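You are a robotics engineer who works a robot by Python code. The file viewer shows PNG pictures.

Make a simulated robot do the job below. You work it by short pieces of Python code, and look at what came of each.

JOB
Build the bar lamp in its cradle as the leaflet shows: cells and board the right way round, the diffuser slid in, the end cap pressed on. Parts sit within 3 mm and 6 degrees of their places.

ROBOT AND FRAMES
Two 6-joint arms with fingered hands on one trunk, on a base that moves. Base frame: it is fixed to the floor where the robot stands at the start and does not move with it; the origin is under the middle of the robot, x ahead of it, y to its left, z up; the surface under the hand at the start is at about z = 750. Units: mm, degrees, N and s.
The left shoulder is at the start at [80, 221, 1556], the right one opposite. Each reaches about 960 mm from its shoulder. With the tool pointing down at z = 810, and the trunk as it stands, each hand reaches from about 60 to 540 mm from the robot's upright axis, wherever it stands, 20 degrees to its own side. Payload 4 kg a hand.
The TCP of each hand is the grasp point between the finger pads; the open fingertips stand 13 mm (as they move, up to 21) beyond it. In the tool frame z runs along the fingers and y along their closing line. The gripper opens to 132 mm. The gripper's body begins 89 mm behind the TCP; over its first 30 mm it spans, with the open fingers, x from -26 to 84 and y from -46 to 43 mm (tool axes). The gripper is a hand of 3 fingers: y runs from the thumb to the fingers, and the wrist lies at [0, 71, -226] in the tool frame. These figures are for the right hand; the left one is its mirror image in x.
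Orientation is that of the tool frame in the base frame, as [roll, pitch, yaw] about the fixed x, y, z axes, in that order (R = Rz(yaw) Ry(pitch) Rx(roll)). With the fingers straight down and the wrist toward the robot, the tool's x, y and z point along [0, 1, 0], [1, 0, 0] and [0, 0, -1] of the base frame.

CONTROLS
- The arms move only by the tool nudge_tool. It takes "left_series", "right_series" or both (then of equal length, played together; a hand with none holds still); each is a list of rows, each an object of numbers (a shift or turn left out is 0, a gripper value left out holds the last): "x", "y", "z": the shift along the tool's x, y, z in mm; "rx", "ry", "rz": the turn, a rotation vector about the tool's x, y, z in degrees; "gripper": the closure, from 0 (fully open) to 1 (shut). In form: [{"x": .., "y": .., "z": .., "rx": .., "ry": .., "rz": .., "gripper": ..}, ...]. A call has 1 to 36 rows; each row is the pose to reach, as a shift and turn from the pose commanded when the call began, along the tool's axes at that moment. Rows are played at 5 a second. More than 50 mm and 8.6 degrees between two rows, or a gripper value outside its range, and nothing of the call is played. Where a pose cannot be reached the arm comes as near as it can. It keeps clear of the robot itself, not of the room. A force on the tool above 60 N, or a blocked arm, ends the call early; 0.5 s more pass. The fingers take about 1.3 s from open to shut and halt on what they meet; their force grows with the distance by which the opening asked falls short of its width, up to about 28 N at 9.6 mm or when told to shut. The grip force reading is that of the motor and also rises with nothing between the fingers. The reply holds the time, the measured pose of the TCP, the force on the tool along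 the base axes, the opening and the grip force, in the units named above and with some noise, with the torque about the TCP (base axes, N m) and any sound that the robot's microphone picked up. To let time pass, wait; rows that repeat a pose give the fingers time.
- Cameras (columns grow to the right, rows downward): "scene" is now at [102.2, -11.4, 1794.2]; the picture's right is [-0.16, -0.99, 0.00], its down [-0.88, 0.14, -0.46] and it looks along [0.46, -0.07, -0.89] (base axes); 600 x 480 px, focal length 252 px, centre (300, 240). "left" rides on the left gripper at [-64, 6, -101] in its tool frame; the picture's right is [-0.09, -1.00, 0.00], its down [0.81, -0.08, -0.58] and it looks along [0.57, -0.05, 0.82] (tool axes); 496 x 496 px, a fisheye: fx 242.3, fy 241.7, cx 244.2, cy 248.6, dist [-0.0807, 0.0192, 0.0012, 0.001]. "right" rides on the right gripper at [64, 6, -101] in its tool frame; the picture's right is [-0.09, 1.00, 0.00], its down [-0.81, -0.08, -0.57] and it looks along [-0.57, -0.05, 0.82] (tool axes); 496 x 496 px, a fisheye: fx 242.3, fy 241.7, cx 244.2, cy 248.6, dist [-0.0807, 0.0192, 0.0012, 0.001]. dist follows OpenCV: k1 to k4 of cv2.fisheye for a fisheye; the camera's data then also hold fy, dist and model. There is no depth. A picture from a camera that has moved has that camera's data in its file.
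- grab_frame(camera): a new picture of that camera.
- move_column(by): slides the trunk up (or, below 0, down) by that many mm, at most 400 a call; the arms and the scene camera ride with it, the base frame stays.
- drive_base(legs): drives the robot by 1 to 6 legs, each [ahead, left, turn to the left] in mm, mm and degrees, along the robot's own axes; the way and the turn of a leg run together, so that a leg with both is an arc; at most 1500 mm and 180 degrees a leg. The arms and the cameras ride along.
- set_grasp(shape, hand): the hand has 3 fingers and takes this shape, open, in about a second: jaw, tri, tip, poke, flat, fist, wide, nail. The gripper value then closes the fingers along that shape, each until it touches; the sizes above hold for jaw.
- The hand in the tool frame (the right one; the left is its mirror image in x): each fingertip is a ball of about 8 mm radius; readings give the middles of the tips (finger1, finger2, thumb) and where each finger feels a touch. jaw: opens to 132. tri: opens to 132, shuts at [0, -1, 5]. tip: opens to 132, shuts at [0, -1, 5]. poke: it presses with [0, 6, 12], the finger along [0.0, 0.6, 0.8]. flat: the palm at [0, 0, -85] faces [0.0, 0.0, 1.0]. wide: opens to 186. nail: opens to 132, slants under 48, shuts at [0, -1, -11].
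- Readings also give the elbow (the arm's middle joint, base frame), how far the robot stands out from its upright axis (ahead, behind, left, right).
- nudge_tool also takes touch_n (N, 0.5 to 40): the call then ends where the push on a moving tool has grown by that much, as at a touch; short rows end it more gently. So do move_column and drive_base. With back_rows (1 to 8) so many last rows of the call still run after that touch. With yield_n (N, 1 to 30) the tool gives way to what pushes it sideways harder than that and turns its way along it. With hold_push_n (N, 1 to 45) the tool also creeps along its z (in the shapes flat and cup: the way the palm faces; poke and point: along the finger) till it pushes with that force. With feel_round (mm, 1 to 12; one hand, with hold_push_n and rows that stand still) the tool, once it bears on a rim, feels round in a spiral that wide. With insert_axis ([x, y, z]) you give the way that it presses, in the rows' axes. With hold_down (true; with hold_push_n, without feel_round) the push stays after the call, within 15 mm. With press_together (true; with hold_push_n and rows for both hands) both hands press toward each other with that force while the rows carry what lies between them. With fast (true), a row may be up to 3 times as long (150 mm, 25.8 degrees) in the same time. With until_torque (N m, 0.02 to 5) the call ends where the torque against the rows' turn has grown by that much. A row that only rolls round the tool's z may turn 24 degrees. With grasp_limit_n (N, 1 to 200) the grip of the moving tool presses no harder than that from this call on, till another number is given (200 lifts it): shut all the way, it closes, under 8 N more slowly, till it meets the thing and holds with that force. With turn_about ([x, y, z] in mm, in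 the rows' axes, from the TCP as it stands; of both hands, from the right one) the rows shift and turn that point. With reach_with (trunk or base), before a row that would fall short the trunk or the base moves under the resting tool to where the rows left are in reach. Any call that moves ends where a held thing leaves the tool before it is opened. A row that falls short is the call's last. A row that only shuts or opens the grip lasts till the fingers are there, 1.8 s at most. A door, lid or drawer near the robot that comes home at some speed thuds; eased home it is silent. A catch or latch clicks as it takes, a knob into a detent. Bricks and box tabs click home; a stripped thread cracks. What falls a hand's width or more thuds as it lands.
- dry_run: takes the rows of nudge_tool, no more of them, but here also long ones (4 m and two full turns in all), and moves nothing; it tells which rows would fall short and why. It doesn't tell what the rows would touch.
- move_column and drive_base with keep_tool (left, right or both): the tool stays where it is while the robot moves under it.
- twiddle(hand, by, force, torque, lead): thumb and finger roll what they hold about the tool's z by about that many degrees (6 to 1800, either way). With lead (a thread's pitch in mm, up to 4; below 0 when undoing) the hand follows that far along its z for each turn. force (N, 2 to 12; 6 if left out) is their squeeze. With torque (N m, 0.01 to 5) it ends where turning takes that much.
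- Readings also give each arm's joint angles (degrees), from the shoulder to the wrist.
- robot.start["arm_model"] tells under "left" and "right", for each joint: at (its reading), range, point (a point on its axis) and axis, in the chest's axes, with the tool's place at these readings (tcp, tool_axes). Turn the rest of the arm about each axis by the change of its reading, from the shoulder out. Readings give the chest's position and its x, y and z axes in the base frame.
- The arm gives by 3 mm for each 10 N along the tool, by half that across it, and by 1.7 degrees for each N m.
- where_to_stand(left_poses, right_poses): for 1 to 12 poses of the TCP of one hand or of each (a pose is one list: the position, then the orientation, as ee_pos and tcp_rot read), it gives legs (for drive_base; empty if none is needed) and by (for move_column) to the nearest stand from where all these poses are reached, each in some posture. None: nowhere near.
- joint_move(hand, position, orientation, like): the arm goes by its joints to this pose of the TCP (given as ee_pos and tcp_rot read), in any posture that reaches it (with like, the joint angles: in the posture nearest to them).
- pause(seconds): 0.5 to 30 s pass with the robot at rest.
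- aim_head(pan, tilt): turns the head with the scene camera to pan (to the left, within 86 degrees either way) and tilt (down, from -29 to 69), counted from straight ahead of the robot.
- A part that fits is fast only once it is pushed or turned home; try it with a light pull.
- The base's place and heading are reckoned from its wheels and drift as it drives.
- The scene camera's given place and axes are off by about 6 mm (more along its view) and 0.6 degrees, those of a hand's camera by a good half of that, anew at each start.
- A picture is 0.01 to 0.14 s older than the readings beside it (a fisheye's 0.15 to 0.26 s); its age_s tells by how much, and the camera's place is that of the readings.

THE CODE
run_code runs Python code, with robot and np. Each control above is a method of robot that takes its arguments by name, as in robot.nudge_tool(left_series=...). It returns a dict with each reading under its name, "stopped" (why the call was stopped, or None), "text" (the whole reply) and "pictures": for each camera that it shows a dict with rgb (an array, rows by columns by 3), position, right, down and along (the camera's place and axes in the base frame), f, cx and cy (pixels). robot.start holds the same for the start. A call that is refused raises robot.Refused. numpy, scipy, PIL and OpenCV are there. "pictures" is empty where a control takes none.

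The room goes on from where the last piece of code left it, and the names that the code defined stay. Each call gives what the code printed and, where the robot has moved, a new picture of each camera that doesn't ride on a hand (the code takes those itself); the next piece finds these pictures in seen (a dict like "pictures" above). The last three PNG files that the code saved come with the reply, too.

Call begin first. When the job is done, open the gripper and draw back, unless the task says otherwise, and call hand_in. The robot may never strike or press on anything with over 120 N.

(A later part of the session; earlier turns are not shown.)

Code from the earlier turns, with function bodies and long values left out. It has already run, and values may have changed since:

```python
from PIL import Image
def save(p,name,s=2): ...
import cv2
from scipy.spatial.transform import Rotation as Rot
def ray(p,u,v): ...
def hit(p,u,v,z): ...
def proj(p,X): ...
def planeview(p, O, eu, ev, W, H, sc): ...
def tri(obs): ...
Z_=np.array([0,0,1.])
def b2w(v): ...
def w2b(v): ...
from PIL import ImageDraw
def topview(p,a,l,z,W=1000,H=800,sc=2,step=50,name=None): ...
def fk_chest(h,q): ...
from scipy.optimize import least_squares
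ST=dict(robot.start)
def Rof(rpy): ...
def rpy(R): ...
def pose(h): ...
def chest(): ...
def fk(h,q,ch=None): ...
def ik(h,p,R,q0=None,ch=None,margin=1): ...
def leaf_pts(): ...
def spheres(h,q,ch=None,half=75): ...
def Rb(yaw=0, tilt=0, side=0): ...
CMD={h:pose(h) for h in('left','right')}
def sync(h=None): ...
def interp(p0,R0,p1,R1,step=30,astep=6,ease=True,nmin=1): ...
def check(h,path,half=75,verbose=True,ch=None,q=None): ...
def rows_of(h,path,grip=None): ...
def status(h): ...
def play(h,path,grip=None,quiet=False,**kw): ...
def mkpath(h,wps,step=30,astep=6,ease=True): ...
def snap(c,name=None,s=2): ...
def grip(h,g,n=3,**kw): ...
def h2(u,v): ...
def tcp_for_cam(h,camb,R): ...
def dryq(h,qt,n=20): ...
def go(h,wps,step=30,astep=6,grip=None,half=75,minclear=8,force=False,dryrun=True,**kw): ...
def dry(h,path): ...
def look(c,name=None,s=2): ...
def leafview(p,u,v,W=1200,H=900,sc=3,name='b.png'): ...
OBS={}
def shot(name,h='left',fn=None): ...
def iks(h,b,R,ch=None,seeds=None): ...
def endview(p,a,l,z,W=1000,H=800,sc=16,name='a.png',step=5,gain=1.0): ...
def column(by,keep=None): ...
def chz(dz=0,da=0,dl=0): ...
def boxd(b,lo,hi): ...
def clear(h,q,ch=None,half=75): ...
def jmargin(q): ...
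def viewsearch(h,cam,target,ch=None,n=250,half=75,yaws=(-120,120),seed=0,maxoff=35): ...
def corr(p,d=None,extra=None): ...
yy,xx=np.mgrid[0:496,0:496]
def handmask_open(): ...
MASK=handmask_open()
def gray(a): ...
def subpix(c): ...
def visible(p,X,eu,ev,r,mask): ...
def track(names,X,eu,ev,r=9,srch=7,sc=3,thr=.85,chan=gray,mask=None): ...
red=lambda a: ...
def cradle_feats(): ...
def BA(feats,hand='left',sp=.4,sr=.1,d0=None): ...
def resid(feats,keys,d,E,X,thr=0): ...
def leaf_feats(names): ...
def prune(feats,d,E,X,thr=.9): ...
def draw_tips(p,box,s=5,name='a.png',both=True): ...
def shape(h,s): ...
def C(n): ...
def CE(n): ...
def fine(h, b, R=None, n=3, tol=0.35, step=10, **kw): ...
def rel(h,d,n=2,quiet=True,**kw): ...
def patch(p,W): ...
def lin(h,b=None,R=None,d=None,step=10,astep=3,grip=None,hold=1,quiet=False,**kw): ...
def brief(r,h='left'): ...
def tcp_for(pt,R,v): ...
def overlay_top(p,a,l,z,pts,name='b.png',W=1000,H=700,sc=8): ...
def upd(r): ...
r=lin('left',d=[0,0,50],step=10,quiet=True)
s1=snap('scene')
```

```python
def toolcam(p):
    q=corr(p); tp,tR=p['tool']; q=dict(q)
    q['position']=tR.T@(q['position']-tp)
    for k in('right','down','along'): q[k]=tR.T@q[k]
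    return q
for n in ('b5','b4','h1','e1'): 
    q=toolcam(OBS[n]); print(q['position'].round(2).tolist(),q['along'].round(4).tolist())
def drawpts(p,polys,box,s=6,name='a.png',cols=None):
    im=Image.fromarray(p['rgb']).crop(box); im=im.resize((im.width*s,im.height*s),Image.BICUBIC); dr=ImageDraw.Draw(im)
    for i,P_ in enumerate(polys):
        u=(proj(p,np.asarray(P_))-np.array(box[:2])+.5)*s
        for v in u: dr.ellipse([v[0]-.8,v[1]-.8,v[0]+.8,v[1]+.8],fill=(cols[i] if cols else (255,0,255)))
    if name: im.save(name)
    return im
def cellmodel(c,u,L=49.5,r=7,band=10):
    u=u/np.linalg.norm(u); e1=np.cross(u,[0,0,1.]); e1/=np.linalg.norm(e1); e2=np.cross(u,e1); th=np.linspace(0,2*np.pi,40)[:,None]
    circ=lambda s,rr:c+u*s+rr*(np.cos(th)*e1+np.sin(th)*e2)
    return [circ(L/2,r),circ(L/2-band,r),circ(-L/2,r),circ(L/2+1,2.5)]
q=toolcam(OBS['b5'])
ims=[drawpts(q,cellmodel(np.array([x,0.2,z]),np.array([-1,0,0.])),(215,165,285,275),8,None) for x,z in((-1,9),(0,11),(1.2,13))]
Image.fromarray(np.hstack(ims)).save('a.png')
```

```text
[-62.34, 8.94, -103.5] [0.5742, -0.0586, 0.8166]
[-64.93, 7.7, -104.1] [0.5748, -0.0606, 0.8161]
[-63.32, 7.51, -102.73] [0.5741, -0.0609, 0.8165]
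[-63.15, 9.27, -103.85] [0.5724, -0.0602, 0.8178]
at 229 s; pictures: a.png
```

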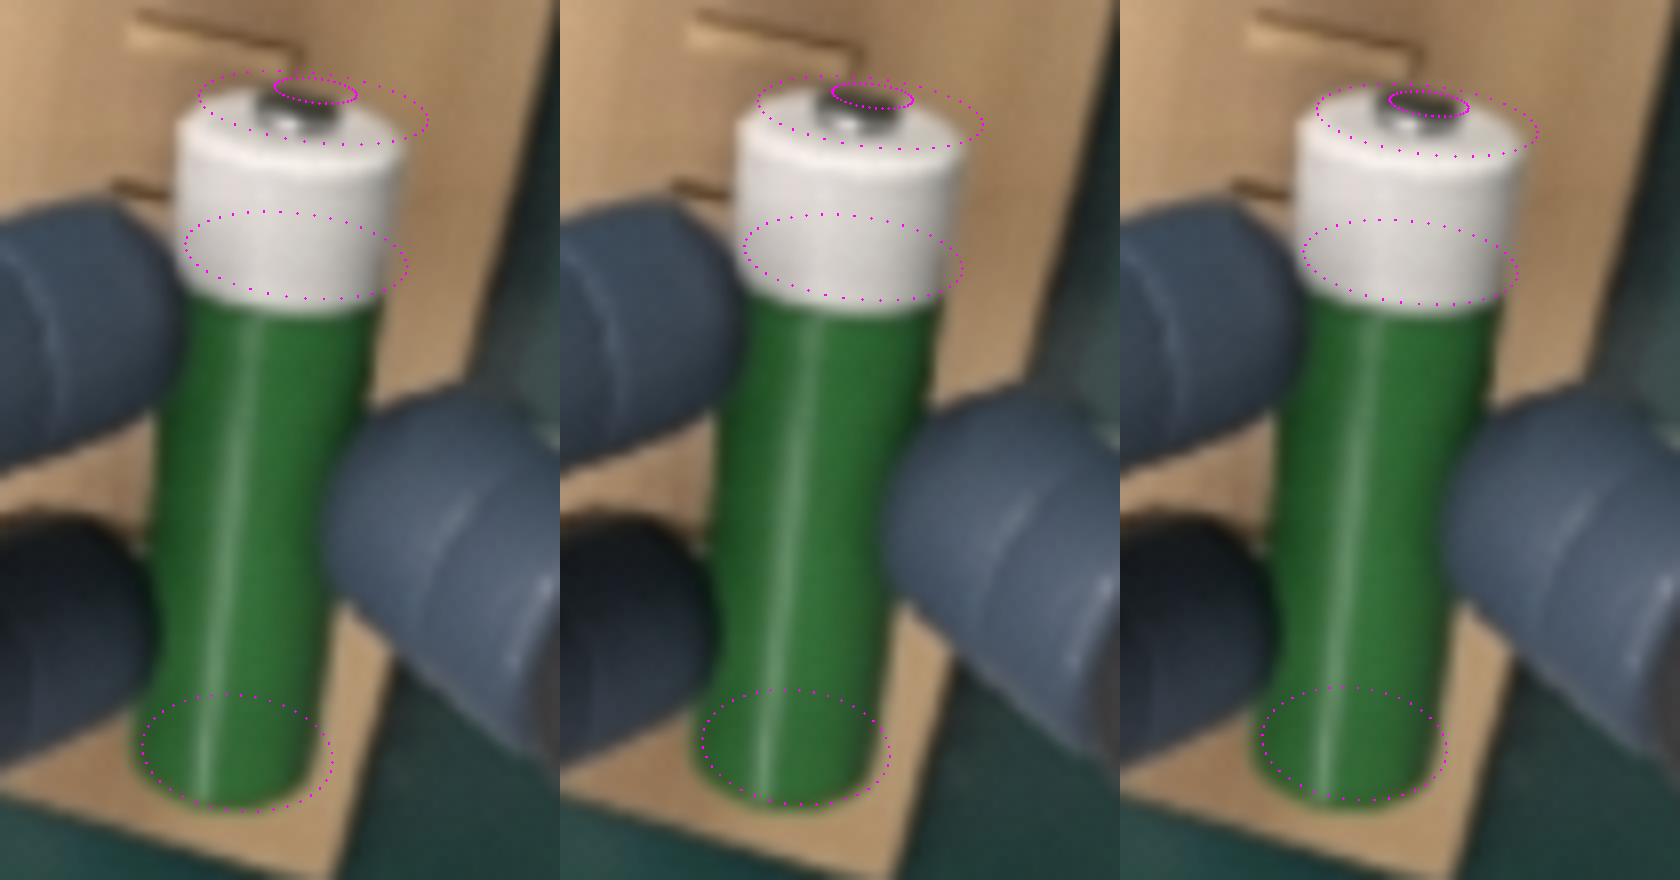

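```python
def meancam(h):
    qs=[toolcam(p) for p in OBS.values() if 'tool' in p and p['hand']==h]
    q=dict(qs[0]); q['position']=np.mean([x['position'] for x in qs],0)
    M=np.mean([np.stack([x['right'],x['down'],x['along']],1) for x in qs],0); U,_,Vt=np.linalg.svd(M); q['right'],q['down'],q['along']=(U@Vt).T
    print(len(qs),q['position'].round(2).tolist(),np.std([x['position'] for x in qs],0).round(2).tolist()); return q
TC={'left':meancam('left')}
def tcam(p): q=dict(TC[p['hand']]); q['rgb']=p['rgb']; return q
def wcam(p,tp=None,tR=None):
    q=tcam(p)
    if tp is None: tp,tR=p['tool']
    q['position']=tp+tR@q['position']
    for k in('right','down','along'): q[k]=tR@q[k]
    return q
q=tcam(OBS['b5'])
ims=[drawpts(q,cellmodel(np.array([x,0.4,z]),np.array([-1,0,0.]),49.2,7.1),(215,165,285,275),8,None) for x,z in((-1.7,7),(-0.6,9),(0.5,11))]
Image.fromarray(np.hstack(ims)).save('a.png')
```

```text
25 [-63.27, 8.24, -103.79] [0.73, 0.99, 0.94]
at 229 s; pictures: a.png
```

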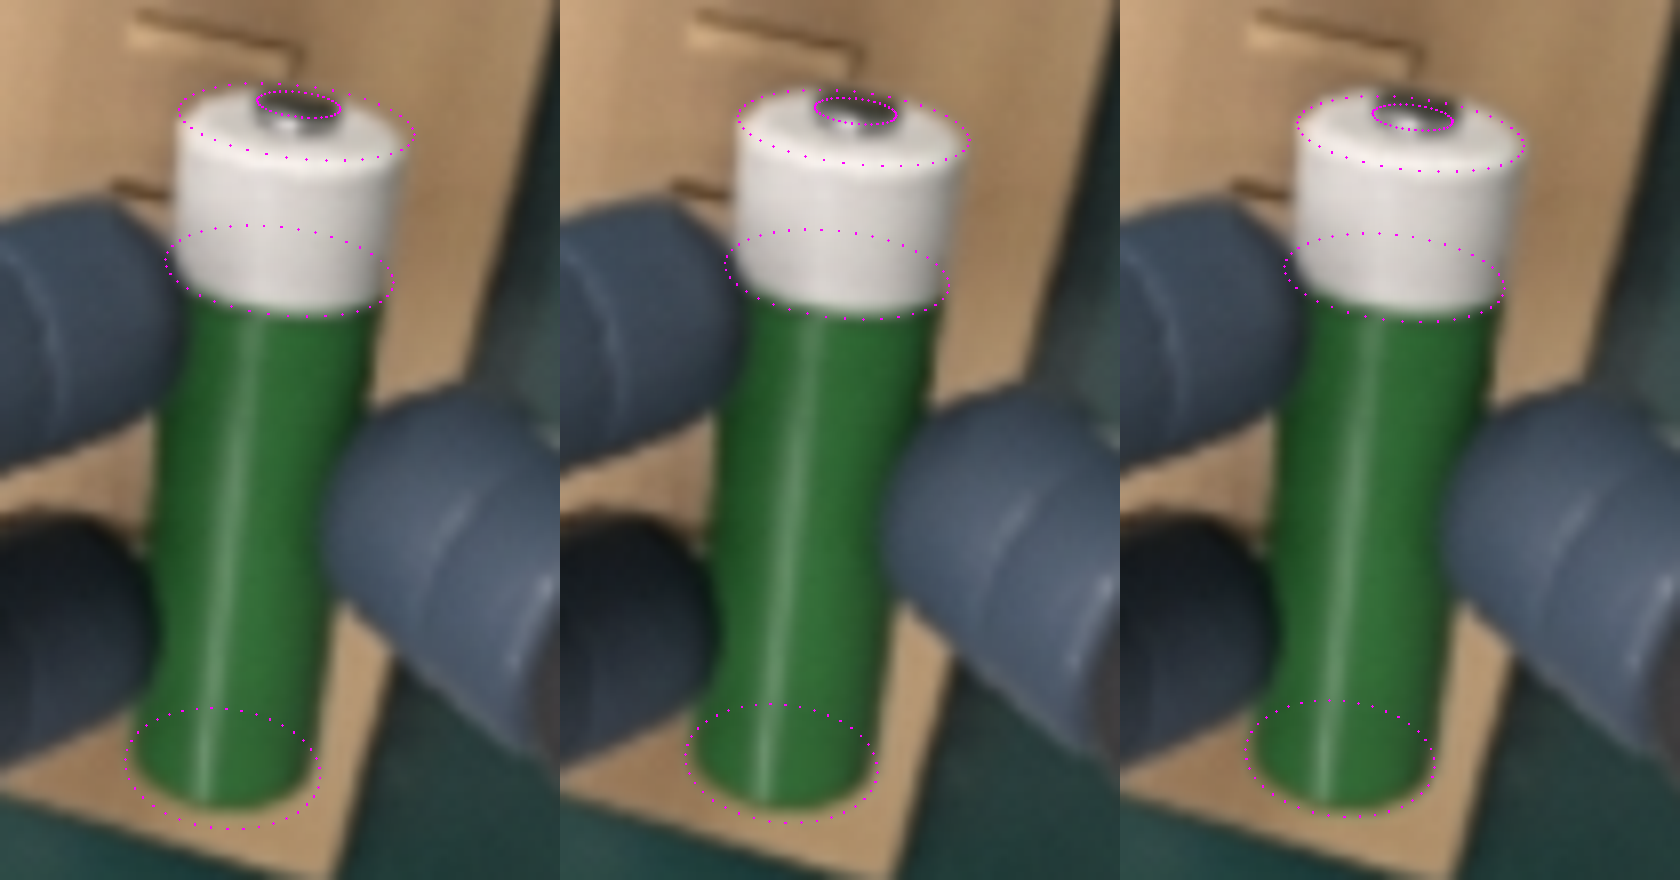

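```python
from scipy.ndimage import map_coordinates, gaussian_filter1d
HM=dict(a=299.1,l=210.7,z=793.5,yaw=0.95,hw=13.5,ribs=[20.,137.4,193.2,249.1,278.8],rw=-7.5)
def hframe(m):
    y=np.radians(m['yaw']); u=b2w([-np.sin(y),np.cos(y),0]); v=b2w([np.cos(y),np.sin(y),0]); return b2w([m['a'],m['l'],m['z']]),u,v
def h2w(m,P_):
    O,u,v=hframe(m); P_=np.asarray(P_,float); return O+P_[...,0:1]*u+P_[...,1:2]*v+P_[...,2:3]*Z_
def w2h(m,X):
    O,u,v=hframe(m); D=np.asarray(X)-O; return np.stack([D@u,D@v,D@Z_],-1)
def lum(p): return p['rgb'].astype(np.float32).min(2)
def profile(p,img,X,nrm,tan,rng,wid=1.5):
    s=np.arange(-rng,rng+.01,.1); t=np.linspace(-wid,wid,7)
    uv=proj(p,X+s[:,None,None]*nrm+t[None,:,None]*tan)
    return s,map_coordinates(img,[uv[...,1],uv[...,0]],order=3,mode='nearest').mean(1)
def inmask(p,X,mask):
    uv=proj(p,X); return (uv.min()>2) and (uv.max()<493) and mask[int(uv[1]),int(uv[0])]>0
def find_housing(p,m,mask,rng=2.5,maxd=230,ribs=True):
    img=lum(p); O,u,v=hframe(m); obs=[]; ch=w2h(m,p['position'])
    for uu in np.r_[np.arange(4,30,5.),np.arange(74,244,5.)]:
        for sg in(1,-1):
            if sg*ch[1]>m['hw']+3: continue
            X=h2w(m,[uu,sg*m['hw'],0])
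            if np.linalg.norm(X-p['position'])>maxd or not all(inmask(p,X+k*v,mask) for k in(-4,0,4)): continue
            s,I=profile(p,img,X,v*sg,u,rng+1); g=-gaussian_filter1d(I,3,order=1)[10:-10]; i=np.argmax(g)
            if 0<i<len(g)-1 and g[i]>2: obs.append(('e',uu,sg,proj(p,X+v*sg*s[10+i])))
    if ribs:
      for k,uu in enumerate(m['ribs']):
        for vv in(-4,0,4):
            X=h2w(m,[uu,vv,m['rw']])
            if np.linalg.norm(X-p['position'])>maxd or abs(ch[1])>25 or not all(inmask(p,X+j*u,mask) for j in(-4,0,4)): continue
            s,I=profile(p,img,X,u,v,rng+2); g=-gaussian_filter1d(I,6,order=2)[20:-20]; i=np.argmax(g)
            if 0<i<len(g)-1 and g[i]>.1: obs.append(('r',k,vv,proj(p,X+u*s[20+i])))
    return obs
def shiftcam(p,e,about=None):
    q=dict(p); R=Rot.from_rotvec(np.radians(b2w(e[3:]))).as_matrix(); c=p['position'] if about is None else about
    q['position']=c+R@(p['position']-c)+b2w(e[:3])
    for k in('right','down','along'): q[k]=R@p[k]
    return q
def hres(p,m,obs):
    r=[]
    for o in obs:
        if o[0]=='e': r.append((w2h(m,hit(p,*o[3],m['z']))[1]-o[2]*m['hw'])/.15)
        else: r.append((w2h(m,hit(p,*o[3],m['z']+m['rw']))[0]-m['ribs'][o[1]])/.3)
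    return np.array(r)
def avgcam(p):
    a=corr(p); b=wcam(p); q=dict(a)
    for k in('position','right','down','along'): q[k]=(a[k]+b[k])/2
    return q
vs=['h1','h2','h3','h4','h5','h6','h7']; cams=[avgcam(OBS[n]) for n in vs]
for it in range(2):
    Es=np.zeros((len(vs),6)) if it==0 else Es
    ob=[find_housing(shiftcam(c,e),HM,MASK) for c,e in zip(cams,Es)]
    def unpack(x): return dict(HM,a=x[0],z=x[1],yaw=x[2],hw=x[3],rw=x[4],ribs=list(x[5:10])),x[10:].reshape(-1,6)
    def f(x):
        m,Es=unpack(x); return np.concatenate([hres(shiftcam(c,e),m,o) for c,e,o in zip(cams,Es,ob)]+[(Es/[.5,.5,.5,.08,.08,.08]).ravel(),[(m['z']-793.5)/.7,(m['rw']+7.5)/.7]])
    s_=least_squares(f,np.r_[HM['a'],HM['z'],HM['yaw'],HM['hw'],HM['rw'],HM['ribs'],Es.ravel()],loss='soft_l1'); HM,Es=unpack(s_.x)
    print({k:np.round(v,2).tolist() for k,v in HM.items()},np.sqrt(np.mean(s_.fun**2)),[len(o) for o in ob])
print(Es.round(2).tolist())
```

```text
{'a': 298.65, 'l': 210.7, 'z': 793.56, 'yaw': 0.85, 'hw': 13.54, 'ribs': [25.59, 137.51, 193.67, 249.78, 279.78], 'rw': -7.64} 0.6731988222789859 [62, 77, 70, 32, 20, 40, 79]
{'a': 298.66, 'l': 210.7, 'z': 793.5, 'yaw': 0.86, 'hw': 13.55, 'ribs': [24.36, 137.48, 193.65, 249.81, 279.86], 'rw': -7.71} 0.670748264530072 [62, 77, 73, 35, 20, 40, 82]
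[[0.38, 0.2, 0.19, -0.02, -0.02, -0.03], [-0.54, -0.05, -0.31, -0.01, 0.02, 0.1], [0.06, 0.15, 0.05, -0.01, -0.0, 0.06], [-0.38, 0.03, 0.4, 0.05, 0.02, 0.02], [-0.14, -0.0, -0.09, 0.04, 0.01, -0.1], [0.39, 0.0, 0.15, 0.03, -0.03, -0.08], [0.14, -0.41, -0.44, 0.01, -0.01, 0.08]]
at 229 s; pictures: none, as the robot has not moved
```

```python
def Rh(yaw=0,tilt=0,side=0): return Rb(HM['yaw']+yaw,tilt,side)
def hb(u,v,w): return w2b(h2w(HM,[u,v,w]))
cellT=np.array([-1.4,.4,10])
R0=Rh(0,0); t=tcp_for(hb(221.7,0,22),R0,cellT); print(t)
go('left',[([520,490,850],Rb(120,10)),([440,480,850],Rb(50,15)),([330,440,840],Rh(0,8)),(t,R0)],half=15,step=25,astep=6)
p=shot('p1',fn='a.png'); brief(ST)
```

```text
[294.9 433.8 825.5]
left ikerr 0.0 dq 8 q [  13.9  -18.1    0.    91.1   -9.6 -112.   -14.2] {'wall': (140, 'palm'), 'leaf': (92, 'cam'), 'table': (142, 'palm'), 'obj': (18, 'tip/housing')}
left hand would fall short: row 19, 20, 21 (row 19: joint 6 at its end (1 is at the shoulder); short by 11.0 mm and 170.0 degrees; another posture of the arm reaches the last pose; with reach_with the robot looks for a place from which the rows are in reach)
Traceback (most recent call last):
  File "code55", line 6, in <module>
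    go('left',[([520,490,850],Rb(120,10)),([440,480,850],Rb(50,15)),([330,440,840],Rh(0,8)),(t,R0)],half=15,step=25,astep=6)
    ~~^^^^^^^^^^^^^^^^^^^^^^^^^^^^^^^^^^^^^^^^^^^^^^^^^^^^^^^^^^^^^^^^^^^^^^^^^^^^^^^^^^^^^^^^^^^^^^^^^^^^^^^^^^^^^^^^^^^^^^
  File "code16", line 6, in go
    if dryrun and not dry(h,path) and not force: raise RuntimeError('dry run not ok')
                                                 ^^^^^^^^^^^^^^^^^^^^^^^^^^^^^^^^^^^^
RuntimeError: dry run not ok
at 229 s; pictures: scene
```

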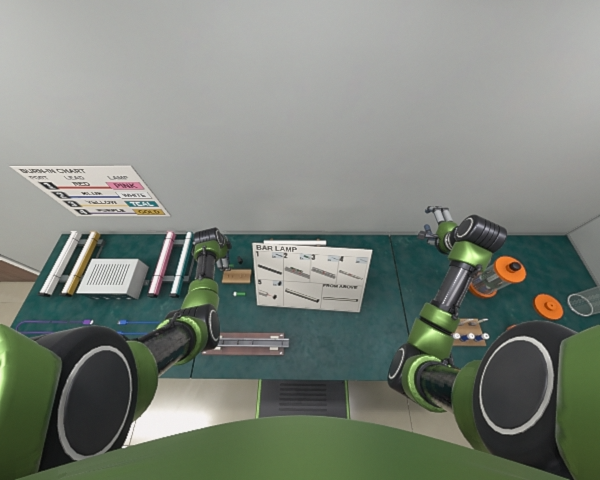

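```python
go('left',[([520,490,850],Rb(120,10)),([440,480,850],Rb(50,15))],half=15,step=25,astep=6)
go('left',[([330,440,840],Rh(0,8)),(t,R0)],half=15,step=25,astep=6)
p=shot('p1',fn='a.png'); brief(ST)
```

```text
left ikerr 0.0 dq 8 q [  19.2   -6.2    0.    87.    12.5 -102.5   30.4] {'wall': (140, 'palm'), 'leaf': (92, 'cam'), 'table': (147, 'palm'), 'obj': (39, 'tip/tray')}
left at [439.9 480.2 848.7] err [-0.1  0.2 -1.3] [0.1 0.1 0.1] F [-0.2  0.4  0.2] open 6.9 gf 5.0 q [  19.6   -6.7    0.    87.2   12.3 -102.1   30. ] stop None
left ikerr 0.0 dq 5 q [  13.7  -17.9    0.    90.5   -9.4 -111.7  -14. ] {'wall': (307, 'cam'), 'leaf': (96, 'cam'), 'table': (142, 'palm'), 'obj': (18, 'tip/housing')}
left at [294.1 434.7 824.7] err [-0.8  0.9 -0.8] [ 0.  -0.1  0. ] F [-0.3  0.9  0.2] open 6.9 gf 4.7 q [  14.4  -18.4    0.    91.2   -9.8 -111.5  -14.7] stop None
[294.3 434.7 824.6] F [-1.1 -0.6 -0.2] T [-0.01, 0.0, -0.03] {'mean force': [-0.02, 0.0, -0.33], 'opening': 6.9, 'grip_force': 5.1, 'fingertips': [[-11.8, 13.9, 6.1], [12.7, 14.2, 6.0], [-0.1, -12.3, 4.0]], 'touch': [[-12.2, 7.8, 6.4], [12.2, 7.6, 7.3], [-0.4, -5.6, 6.0]]} {} None
at 239 s; pictures: scene, a.png
```

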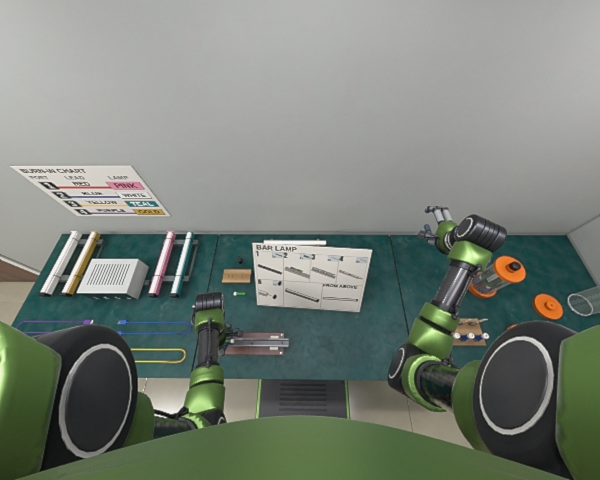

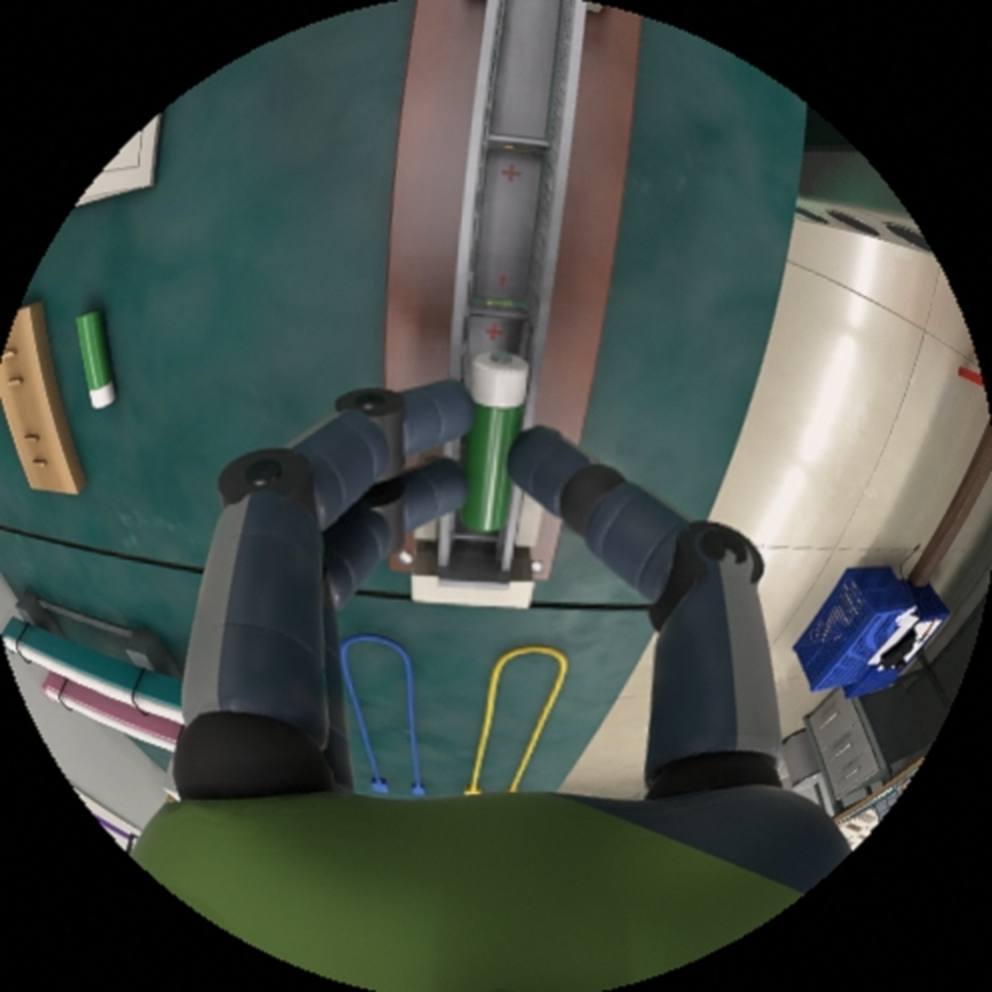

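```python
def mask_closed(extra=None):
    m=(np.hypot(xx-244,yy-248)<240).astype(np.uint8)
    cv2.fillPoly(m,[np.array([(0,186),(240,186),(240,172),(270,172),(270,205),(496,205),(496,496),(0,496)],np.int32)],0)
    return m
MC=mask_closed()
def locate(p,mask=None,name=None,ribs=True,rng=2.5,sp=.7,e0=None):
    mask=MC if mask is None else mask
    c=avgcam(p); e=np.zeros(6) if e0 is None else np.array(e0,float)
    for it in range(2):
        ob=find_housing(shiftcam(c,e),HM,mask,ribs=ribs,rng=rng)
        s_=least_squares(lambda x:np.r_[hres(shiftcam(c,x),HM,ob),x/[sp,sp,.6,.1,.1,.15]],e,loss='soft_l1'); e=s_.x
    c=shiftcam(c,e); t=TC[p['hand']]
    Rw=np.stack([c['right'],c['down'],c['along']],1)@np.stack([t['right'],t['down'],t['along']],1).T
    U,_,Vt=np.linalg.svd(Rw); Rw=U@Vt
    tp=c['position']-Rw@t['position']; p['vis']=(tp,Rw); p['viscam']=c
    print('locate n',len(ob),'ribs',sorted({o[1] for o in ob if o[0]=='r'}),'rms',round(np.sqrt(np.mean(s_.fun**2)),2),'e',e.round(2).tolist(),'tcp(h)',w2h(HM,tp).round(2).tolist())
    return tp,Rw
def inh(pose_,v): return w2h(HM,pose_[0]+np.asarray(v,float)@pose_[1].T)
tv=locate(p); print(inh(tv,[cellT,cellT+[-25,0,0],cellT+[25,0,0]]).round(2).tolist())
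r=lin('left',d=[0,0,-10],step=4,quiet=True); brief(r)
p=shot('p2'); tv=locate(p); print(inh(tv,[cellT,cellT+[-25,0,0],cellT+[25,0,0]]).round(2).tolist())
def houspts():
    us=np.arange(0,290,1.5); L=[h2w(HM,np.c_[us,us*0+s*HM['hw'],us*0]) for s in(1,-1)]
    L+=[h2w(HM,[[u,v,HM['rw']] for v in np.arange(-8,8.1,1)]) for u in HM['ribs']]
    return L
drawpts(p['viscam'],houspts(),(200,60,310,300),5,'a.png')
drawpts(tcam(p),cellmodel(np.array([-.7,0.4,10]),np.array([-1,0,0.]),48.5,7),(215,145,285,285),8,'b.png');
```

```text
locate n 48 ribs [1, 2] rms 0.32 e [-0.07, 0.5, 0.16, 0.02, 0.0, 0.02] tcp(h) [224.28, -1.06, 31.07]
[[222.89, -0.66, 21.07], [197.89, -0.63, 21.06], [247.89, -0.69, 21.09]]
[293.7 434.  813.8] F [ 0.2 -0.7  0.1] T [0.02, 0.01, -0.01] {'opening': 6.9, 'grip_force': 5.2, 'fingertips': [[-11.8, 13.9, 6.1], [12.7, 14.2, 6.0], [-0.1, -12.3, 4.0]], 'touch': [[-12.0, 8.2, 6.7], [11.9, 8.6, 6.5], [0.4, -5.4, 5.2]]} {"left joints allow a turn about the tool's z of": [140.0, -110.0]} None
locate n 44 ribs [1, 2] rms 0.5 e [-0.14, 0.23, 0.35, 0.01, 0.01, 0.03] tcp(h) [224.13, -1.5, 20.49]
[[222.73, -1.09, 10.49], [197.73, -1.07, 10.48], [247.73, -1.11, 10.49]]
at 241 s; pictures: scene, a.png, b.png
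```

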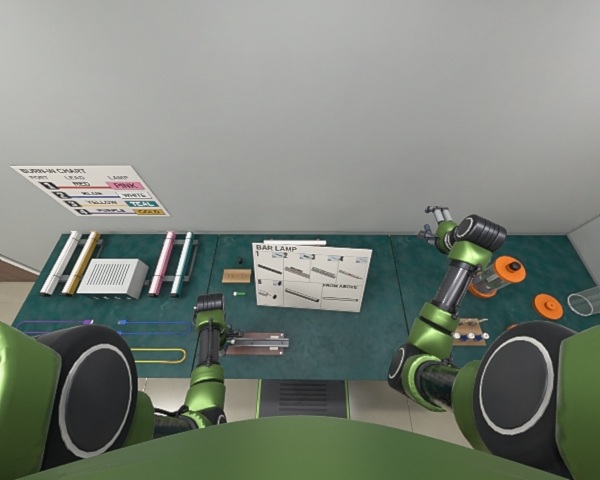

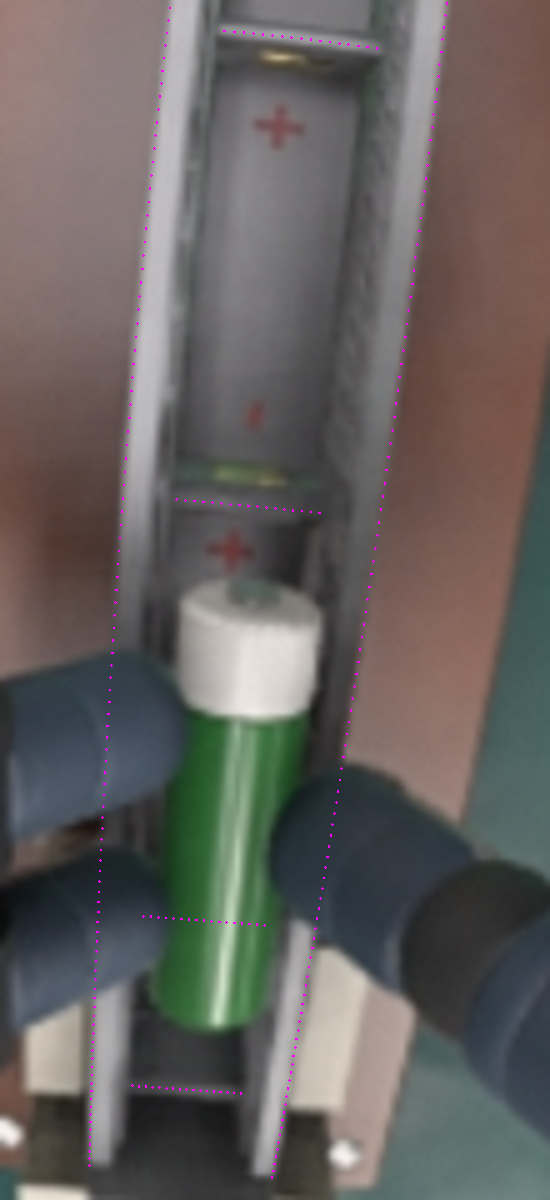

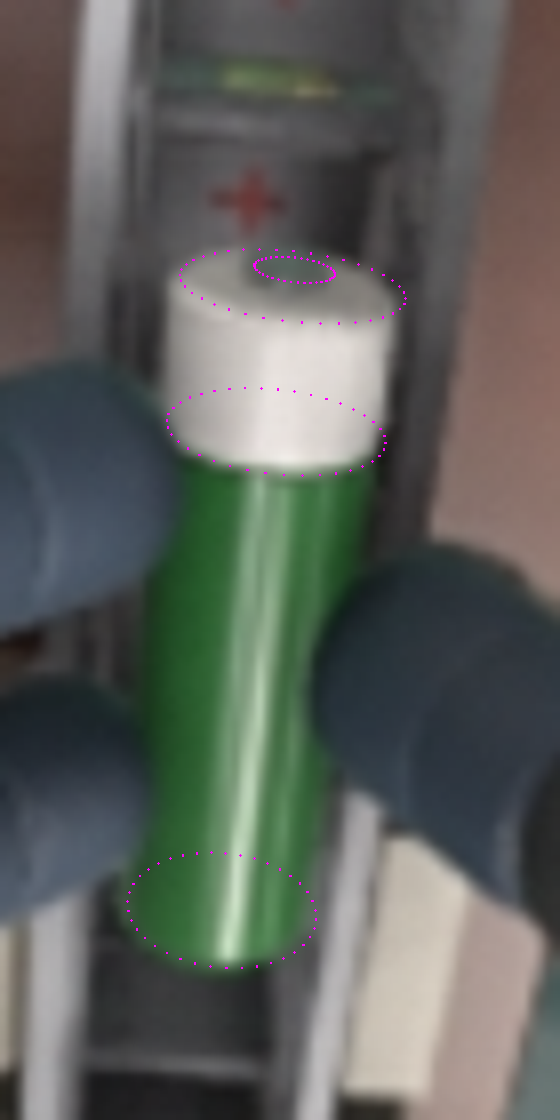

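```python
cellT=np.array([-1.4,1.0,10])
def touching(r,h='left'): return r.get(h+'_touch')
r=rel('left',[.6,-1,-2],n=3); brief(r)
for i in range(5):
    r=rel('left',[0,0,-1],n=4); brief(r)
    if r['left_mean force'][2]>0.7: break
p=shot('p3',fn='a.png'); tv=locate(p); print(inh(tv,[cellT,cellT+[-25,0,0],cellT+[25,0,0]]).round(2).tolist())
```

```text
[296.  435.2 813. ] F [-0.1  0.2 -0.2] T [0.0, -0.02, -0.01] {'mean force': [0.16, 0.11, -0.5], 'opening': 6.9, 'grip_force': 4.6, 'fingertips': [[-11.8, 13.9, 6.1], [12.7, 14.2, 6.0], [-0.1, -12.3, 4.0]], 'touch': [[-11.8, 7.3, 7.0], [12.0, 8.6, 7.3], [0.3, -5.6, 6.1]]} {"left joints allow a turn about the tool's z of": [140.0, -110.0]} None
[294.6 433.8 811. ] F [0.1 0.1 0. ] T [-0.01, 0.0, 0.03] {'mean force': [0.28, -0.18, -0.44], 'opening': 6.9, 'grip_force': 5.4, 'fingertips': [[-11.8, 13.9, 6.1], [12.7, 14.2, 6.0], [-0.1, -12.3, 4.0]], 'touch': [[-11.5, 7.6, 7.7], [12.4, 8.3, 7.2], [0.2, -5.4, 5.9]]} {"left joints allow a turn about the tool's z of": [140.0, -110.0]} None
[294.4 433.5 810.7] F [-0.1  0.   0. ] T [-0.01, 0.0, -0.01] {'mean force': [0.12, 0.03, 0.24], 'opening': 6.9, 'grip_force': 5.1, 'fingertips': [[-11.8, 13.9, 6.1], [12.7, 14.2, 6.0], [-0.1, -12.3, 4.0]], 'touch': [[-11.7, 8.5, 7.0], [11.1, 8.3, 8.0], [0.1, -4.7, 6.0]]} {"left joints allow a turn about the tool's z of": [140.0, -110.0]} None
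[294.7 433.9 809.9] F [-0.4  0.3  3.3] T [0.04, -0.03, 0.02] {'mean force': [0.05, 0.24, 3.1], 'opening': 7.6, 'grip_force': 5.1, 'fingertips': [[-12.5, 13.0, 5.5], [12.3, 13.0, 6.0], [-0.1, -12.3, 4.0]], 'touch': [[-11.8, 8.7, 9.2], [10.8, 9.2, 10.0], [0.2, -5.2, 6.1]]} {"left joints allow a turn about the tool's z of": [140.0, -110.0]} None
locate n 45 ribs [1, 2] rms 0.3 e [-0.29, -0.25, -0.15, -0.02, 0.01, 0.03] tcp(h) [223.52, -0.31, 16.25]
[[222.14, 0.72, 6.25], [197.14, 0.76, 6.19], [247.14, 0.67, 6.3]]
at 245 s; pictures: scene, a.png
```

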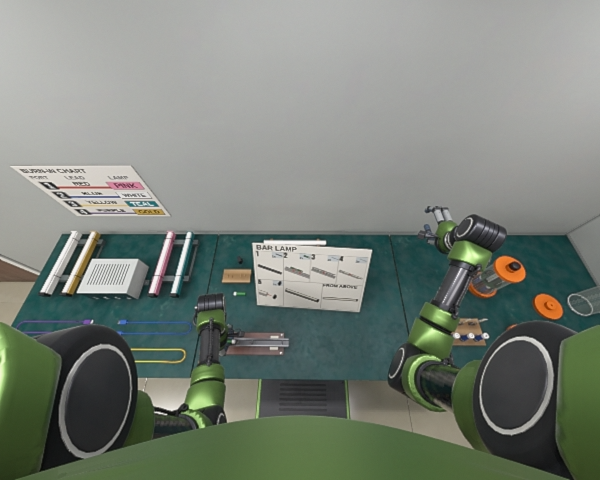

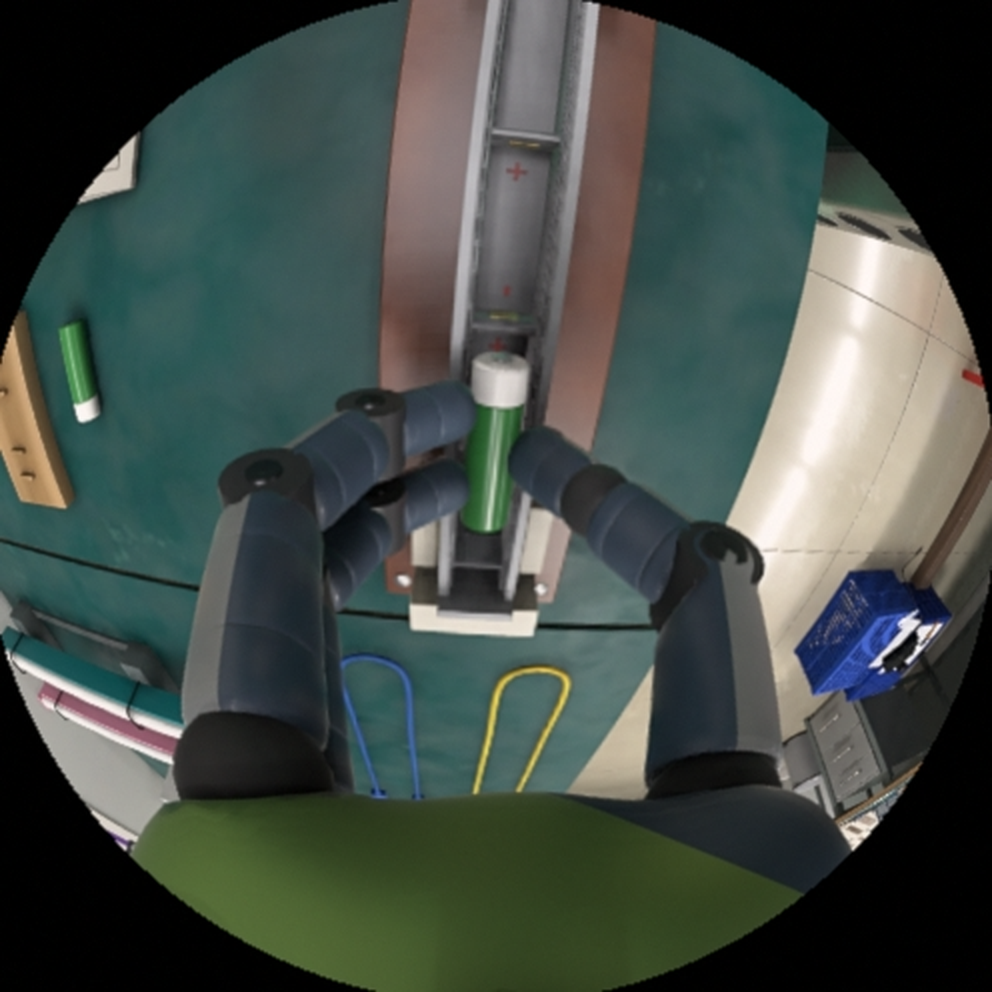

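```python
r=rel('left',[-.3,-.3,1.2],n=3); brief(r)
p=shot('p4'); tv=locate(p); print(inh(tv,[cellT]).round(2).tolist())
def openslow(h,gs):
    rows=[dict(gripper=float(g)) for g in gs]
    r=upd(robot.nudge_tool(**{h+'_series':rows})); brief(r,h); return r
openslow('left',[.93,.9,.87,.84,.84])
p=shot('p5',fn='a.png'); brief(ST)
```

```text
[294.7 433.7 810. ] F [-0.4  1.1  1.5] T [0.03, -0.05, -0.01] {'mean force': [0.7, 0.65, 1.66], 'opening': 7.6, 'grip_force': 4.8, 'fingertips': [[-12.5, 13.0, 5.5], [12.3, 13.0, 6.0], [-0.1, -12.3, 4.0]], 'touch': [[-12.0, 8.0, 7.4], [11.1, 9.1, 9.2], [0.0, -4.9, 6.1]]} {"left joints allow a turn about the tool's z of": [140.0, -110.0]} None
locate n 45 ribs [1, 2] rms 0.37 e [-0.3, -0.25, -0.24, -0.02, 0.01, 0.05] tcp(h) [223.29, -0.43, 16.29]
[[221.9, 0.59, 6.29]]
[294.6 433.5 809.6] F [-0.5  0.9 -0.5] T [-0.02, 0.02, 0.01] {'mean force': [0.03, -0.04, 0.39], 'opening': 19.8, 'grip_force': 0.2, 'fingertips': [[-12.2, 19.3, 6.2], [11.6, 19.3, 5.4], [0.4, -18.9, 4.0]]} {"left joints allow a turn about the tool's z of": [140.0, -110.0]} None
[294.6 433.5 809.6] F [ 0.1 -0.5 -0.9] T [-0.02, 0.01, 0.01] {'mean force': [0.11, 0.02, 0.01], 'opening': 19.8, 'grip_force': 0.1, 'fingertips': [[-12.2, 19.3, 6.2], [11.6, 19.3, 5.4], [0.4, -18.9, 4.0]]} {} None
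at 248 s; pictures: scene, a.png
```

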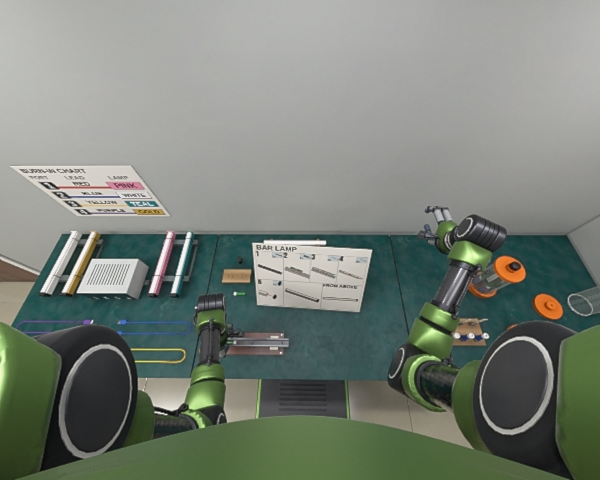

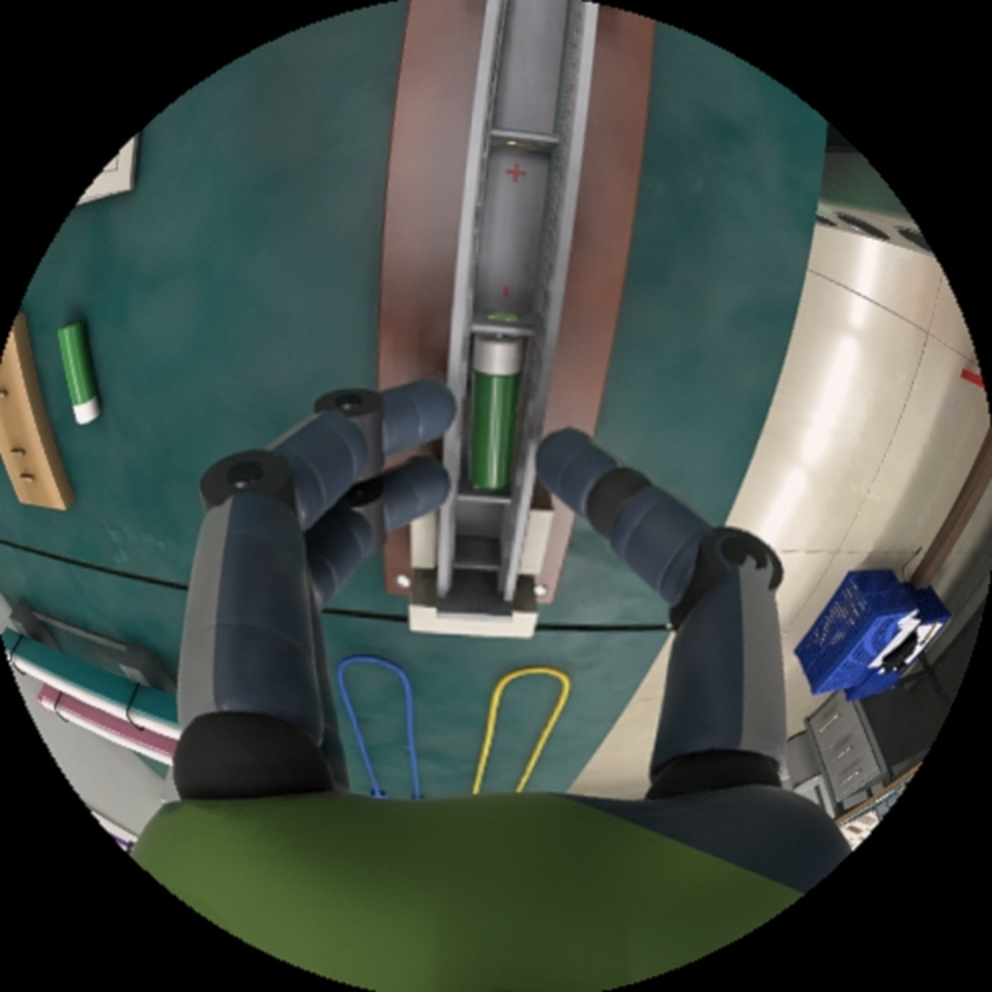

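```python
tv=locate(p); O,u,v=hframe(HM)
im=drawpts(p['viscam'],houspts()+cellmodel(h2w(HM,[222.4,0,-15.6]),-u,48.5,7),(210,145,290,270),8,'b.png')
cA=w2b(hit(avgcam(p),*h2(78,370),757)); print(cA)
lin('left',d=[0,0,25],quiet=True)
go('left',[([340,450,845],Rb(10,10)),([430,470,840],Rb(90,5))],half=20)
grip('left',0.75,quiet=True)
go('left',[([488,440,810],Rb(170,5)),([488,430,795],Rb(179,5))],half=25)
p=shot('c1',fn='a.png')
tp,tR=pose('left'); tips=[w2b(tp+tR@np.array(t)) for t in ST['left_fingertips']]; print(np.array(tips))
overlay_top(avgcam(p),490,430,757.5,[(t[0],t[1],8) for t in tips],name='c.png')
```

```text
locate n 46 ribs [1, 2] rms 0.34 e [-0.3, -0.21, -0.26, -0.02, 0.01, 0.05] tcp(h) [223.24, -0.54, 15.86]
[491.2 428.  757. ]
left ikerr 0.0 dq 5 q [ 25.6  -5.5   0.   83.3  31.  -94.5  61.5] {'wall': (281, 'cam'), 'leaf': (111, 'cam'), 'table': (155, 'palm'), 'obj': (29, 'tip/blk2')}
left at [429.7 469.9 839.1] err [-0.3 -0.1 -0.9] [-0.1 -0.2 -0. ] F [-0.4 -0.4  0.3] open 19.9 gf 0.0 q [ 26.4  -6.3   0.   84.1  31.  -94.7  60.6] stop None
left ikerr 0.0 dq 9 q [  9.8  -6.1   0.   76.   11.3 -36.1 161.3] {'wall': (259, 'palm'), 'leaf': (60, 'palm'), 'table': (112, 'palm'), 'obj': (22, 'tip/tray')}
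left at [488.1 430.4 793.6] err [ 0.1  0.4 -1.4] [-0.1 -0.2 -0.1] F [ 0.4 -0.6  0. ] open 31.1 gf 0.0 q [ 10.4  -6.8   0.   76.5  12.4 -35.5 159.9] stop None
[[462.7 442.9 789.2]
 [462.2 418.6 790.1]
 [512.3 430.4 787.1]]
at 260 s; pictures: scene, b.png, a.png, c.png
```

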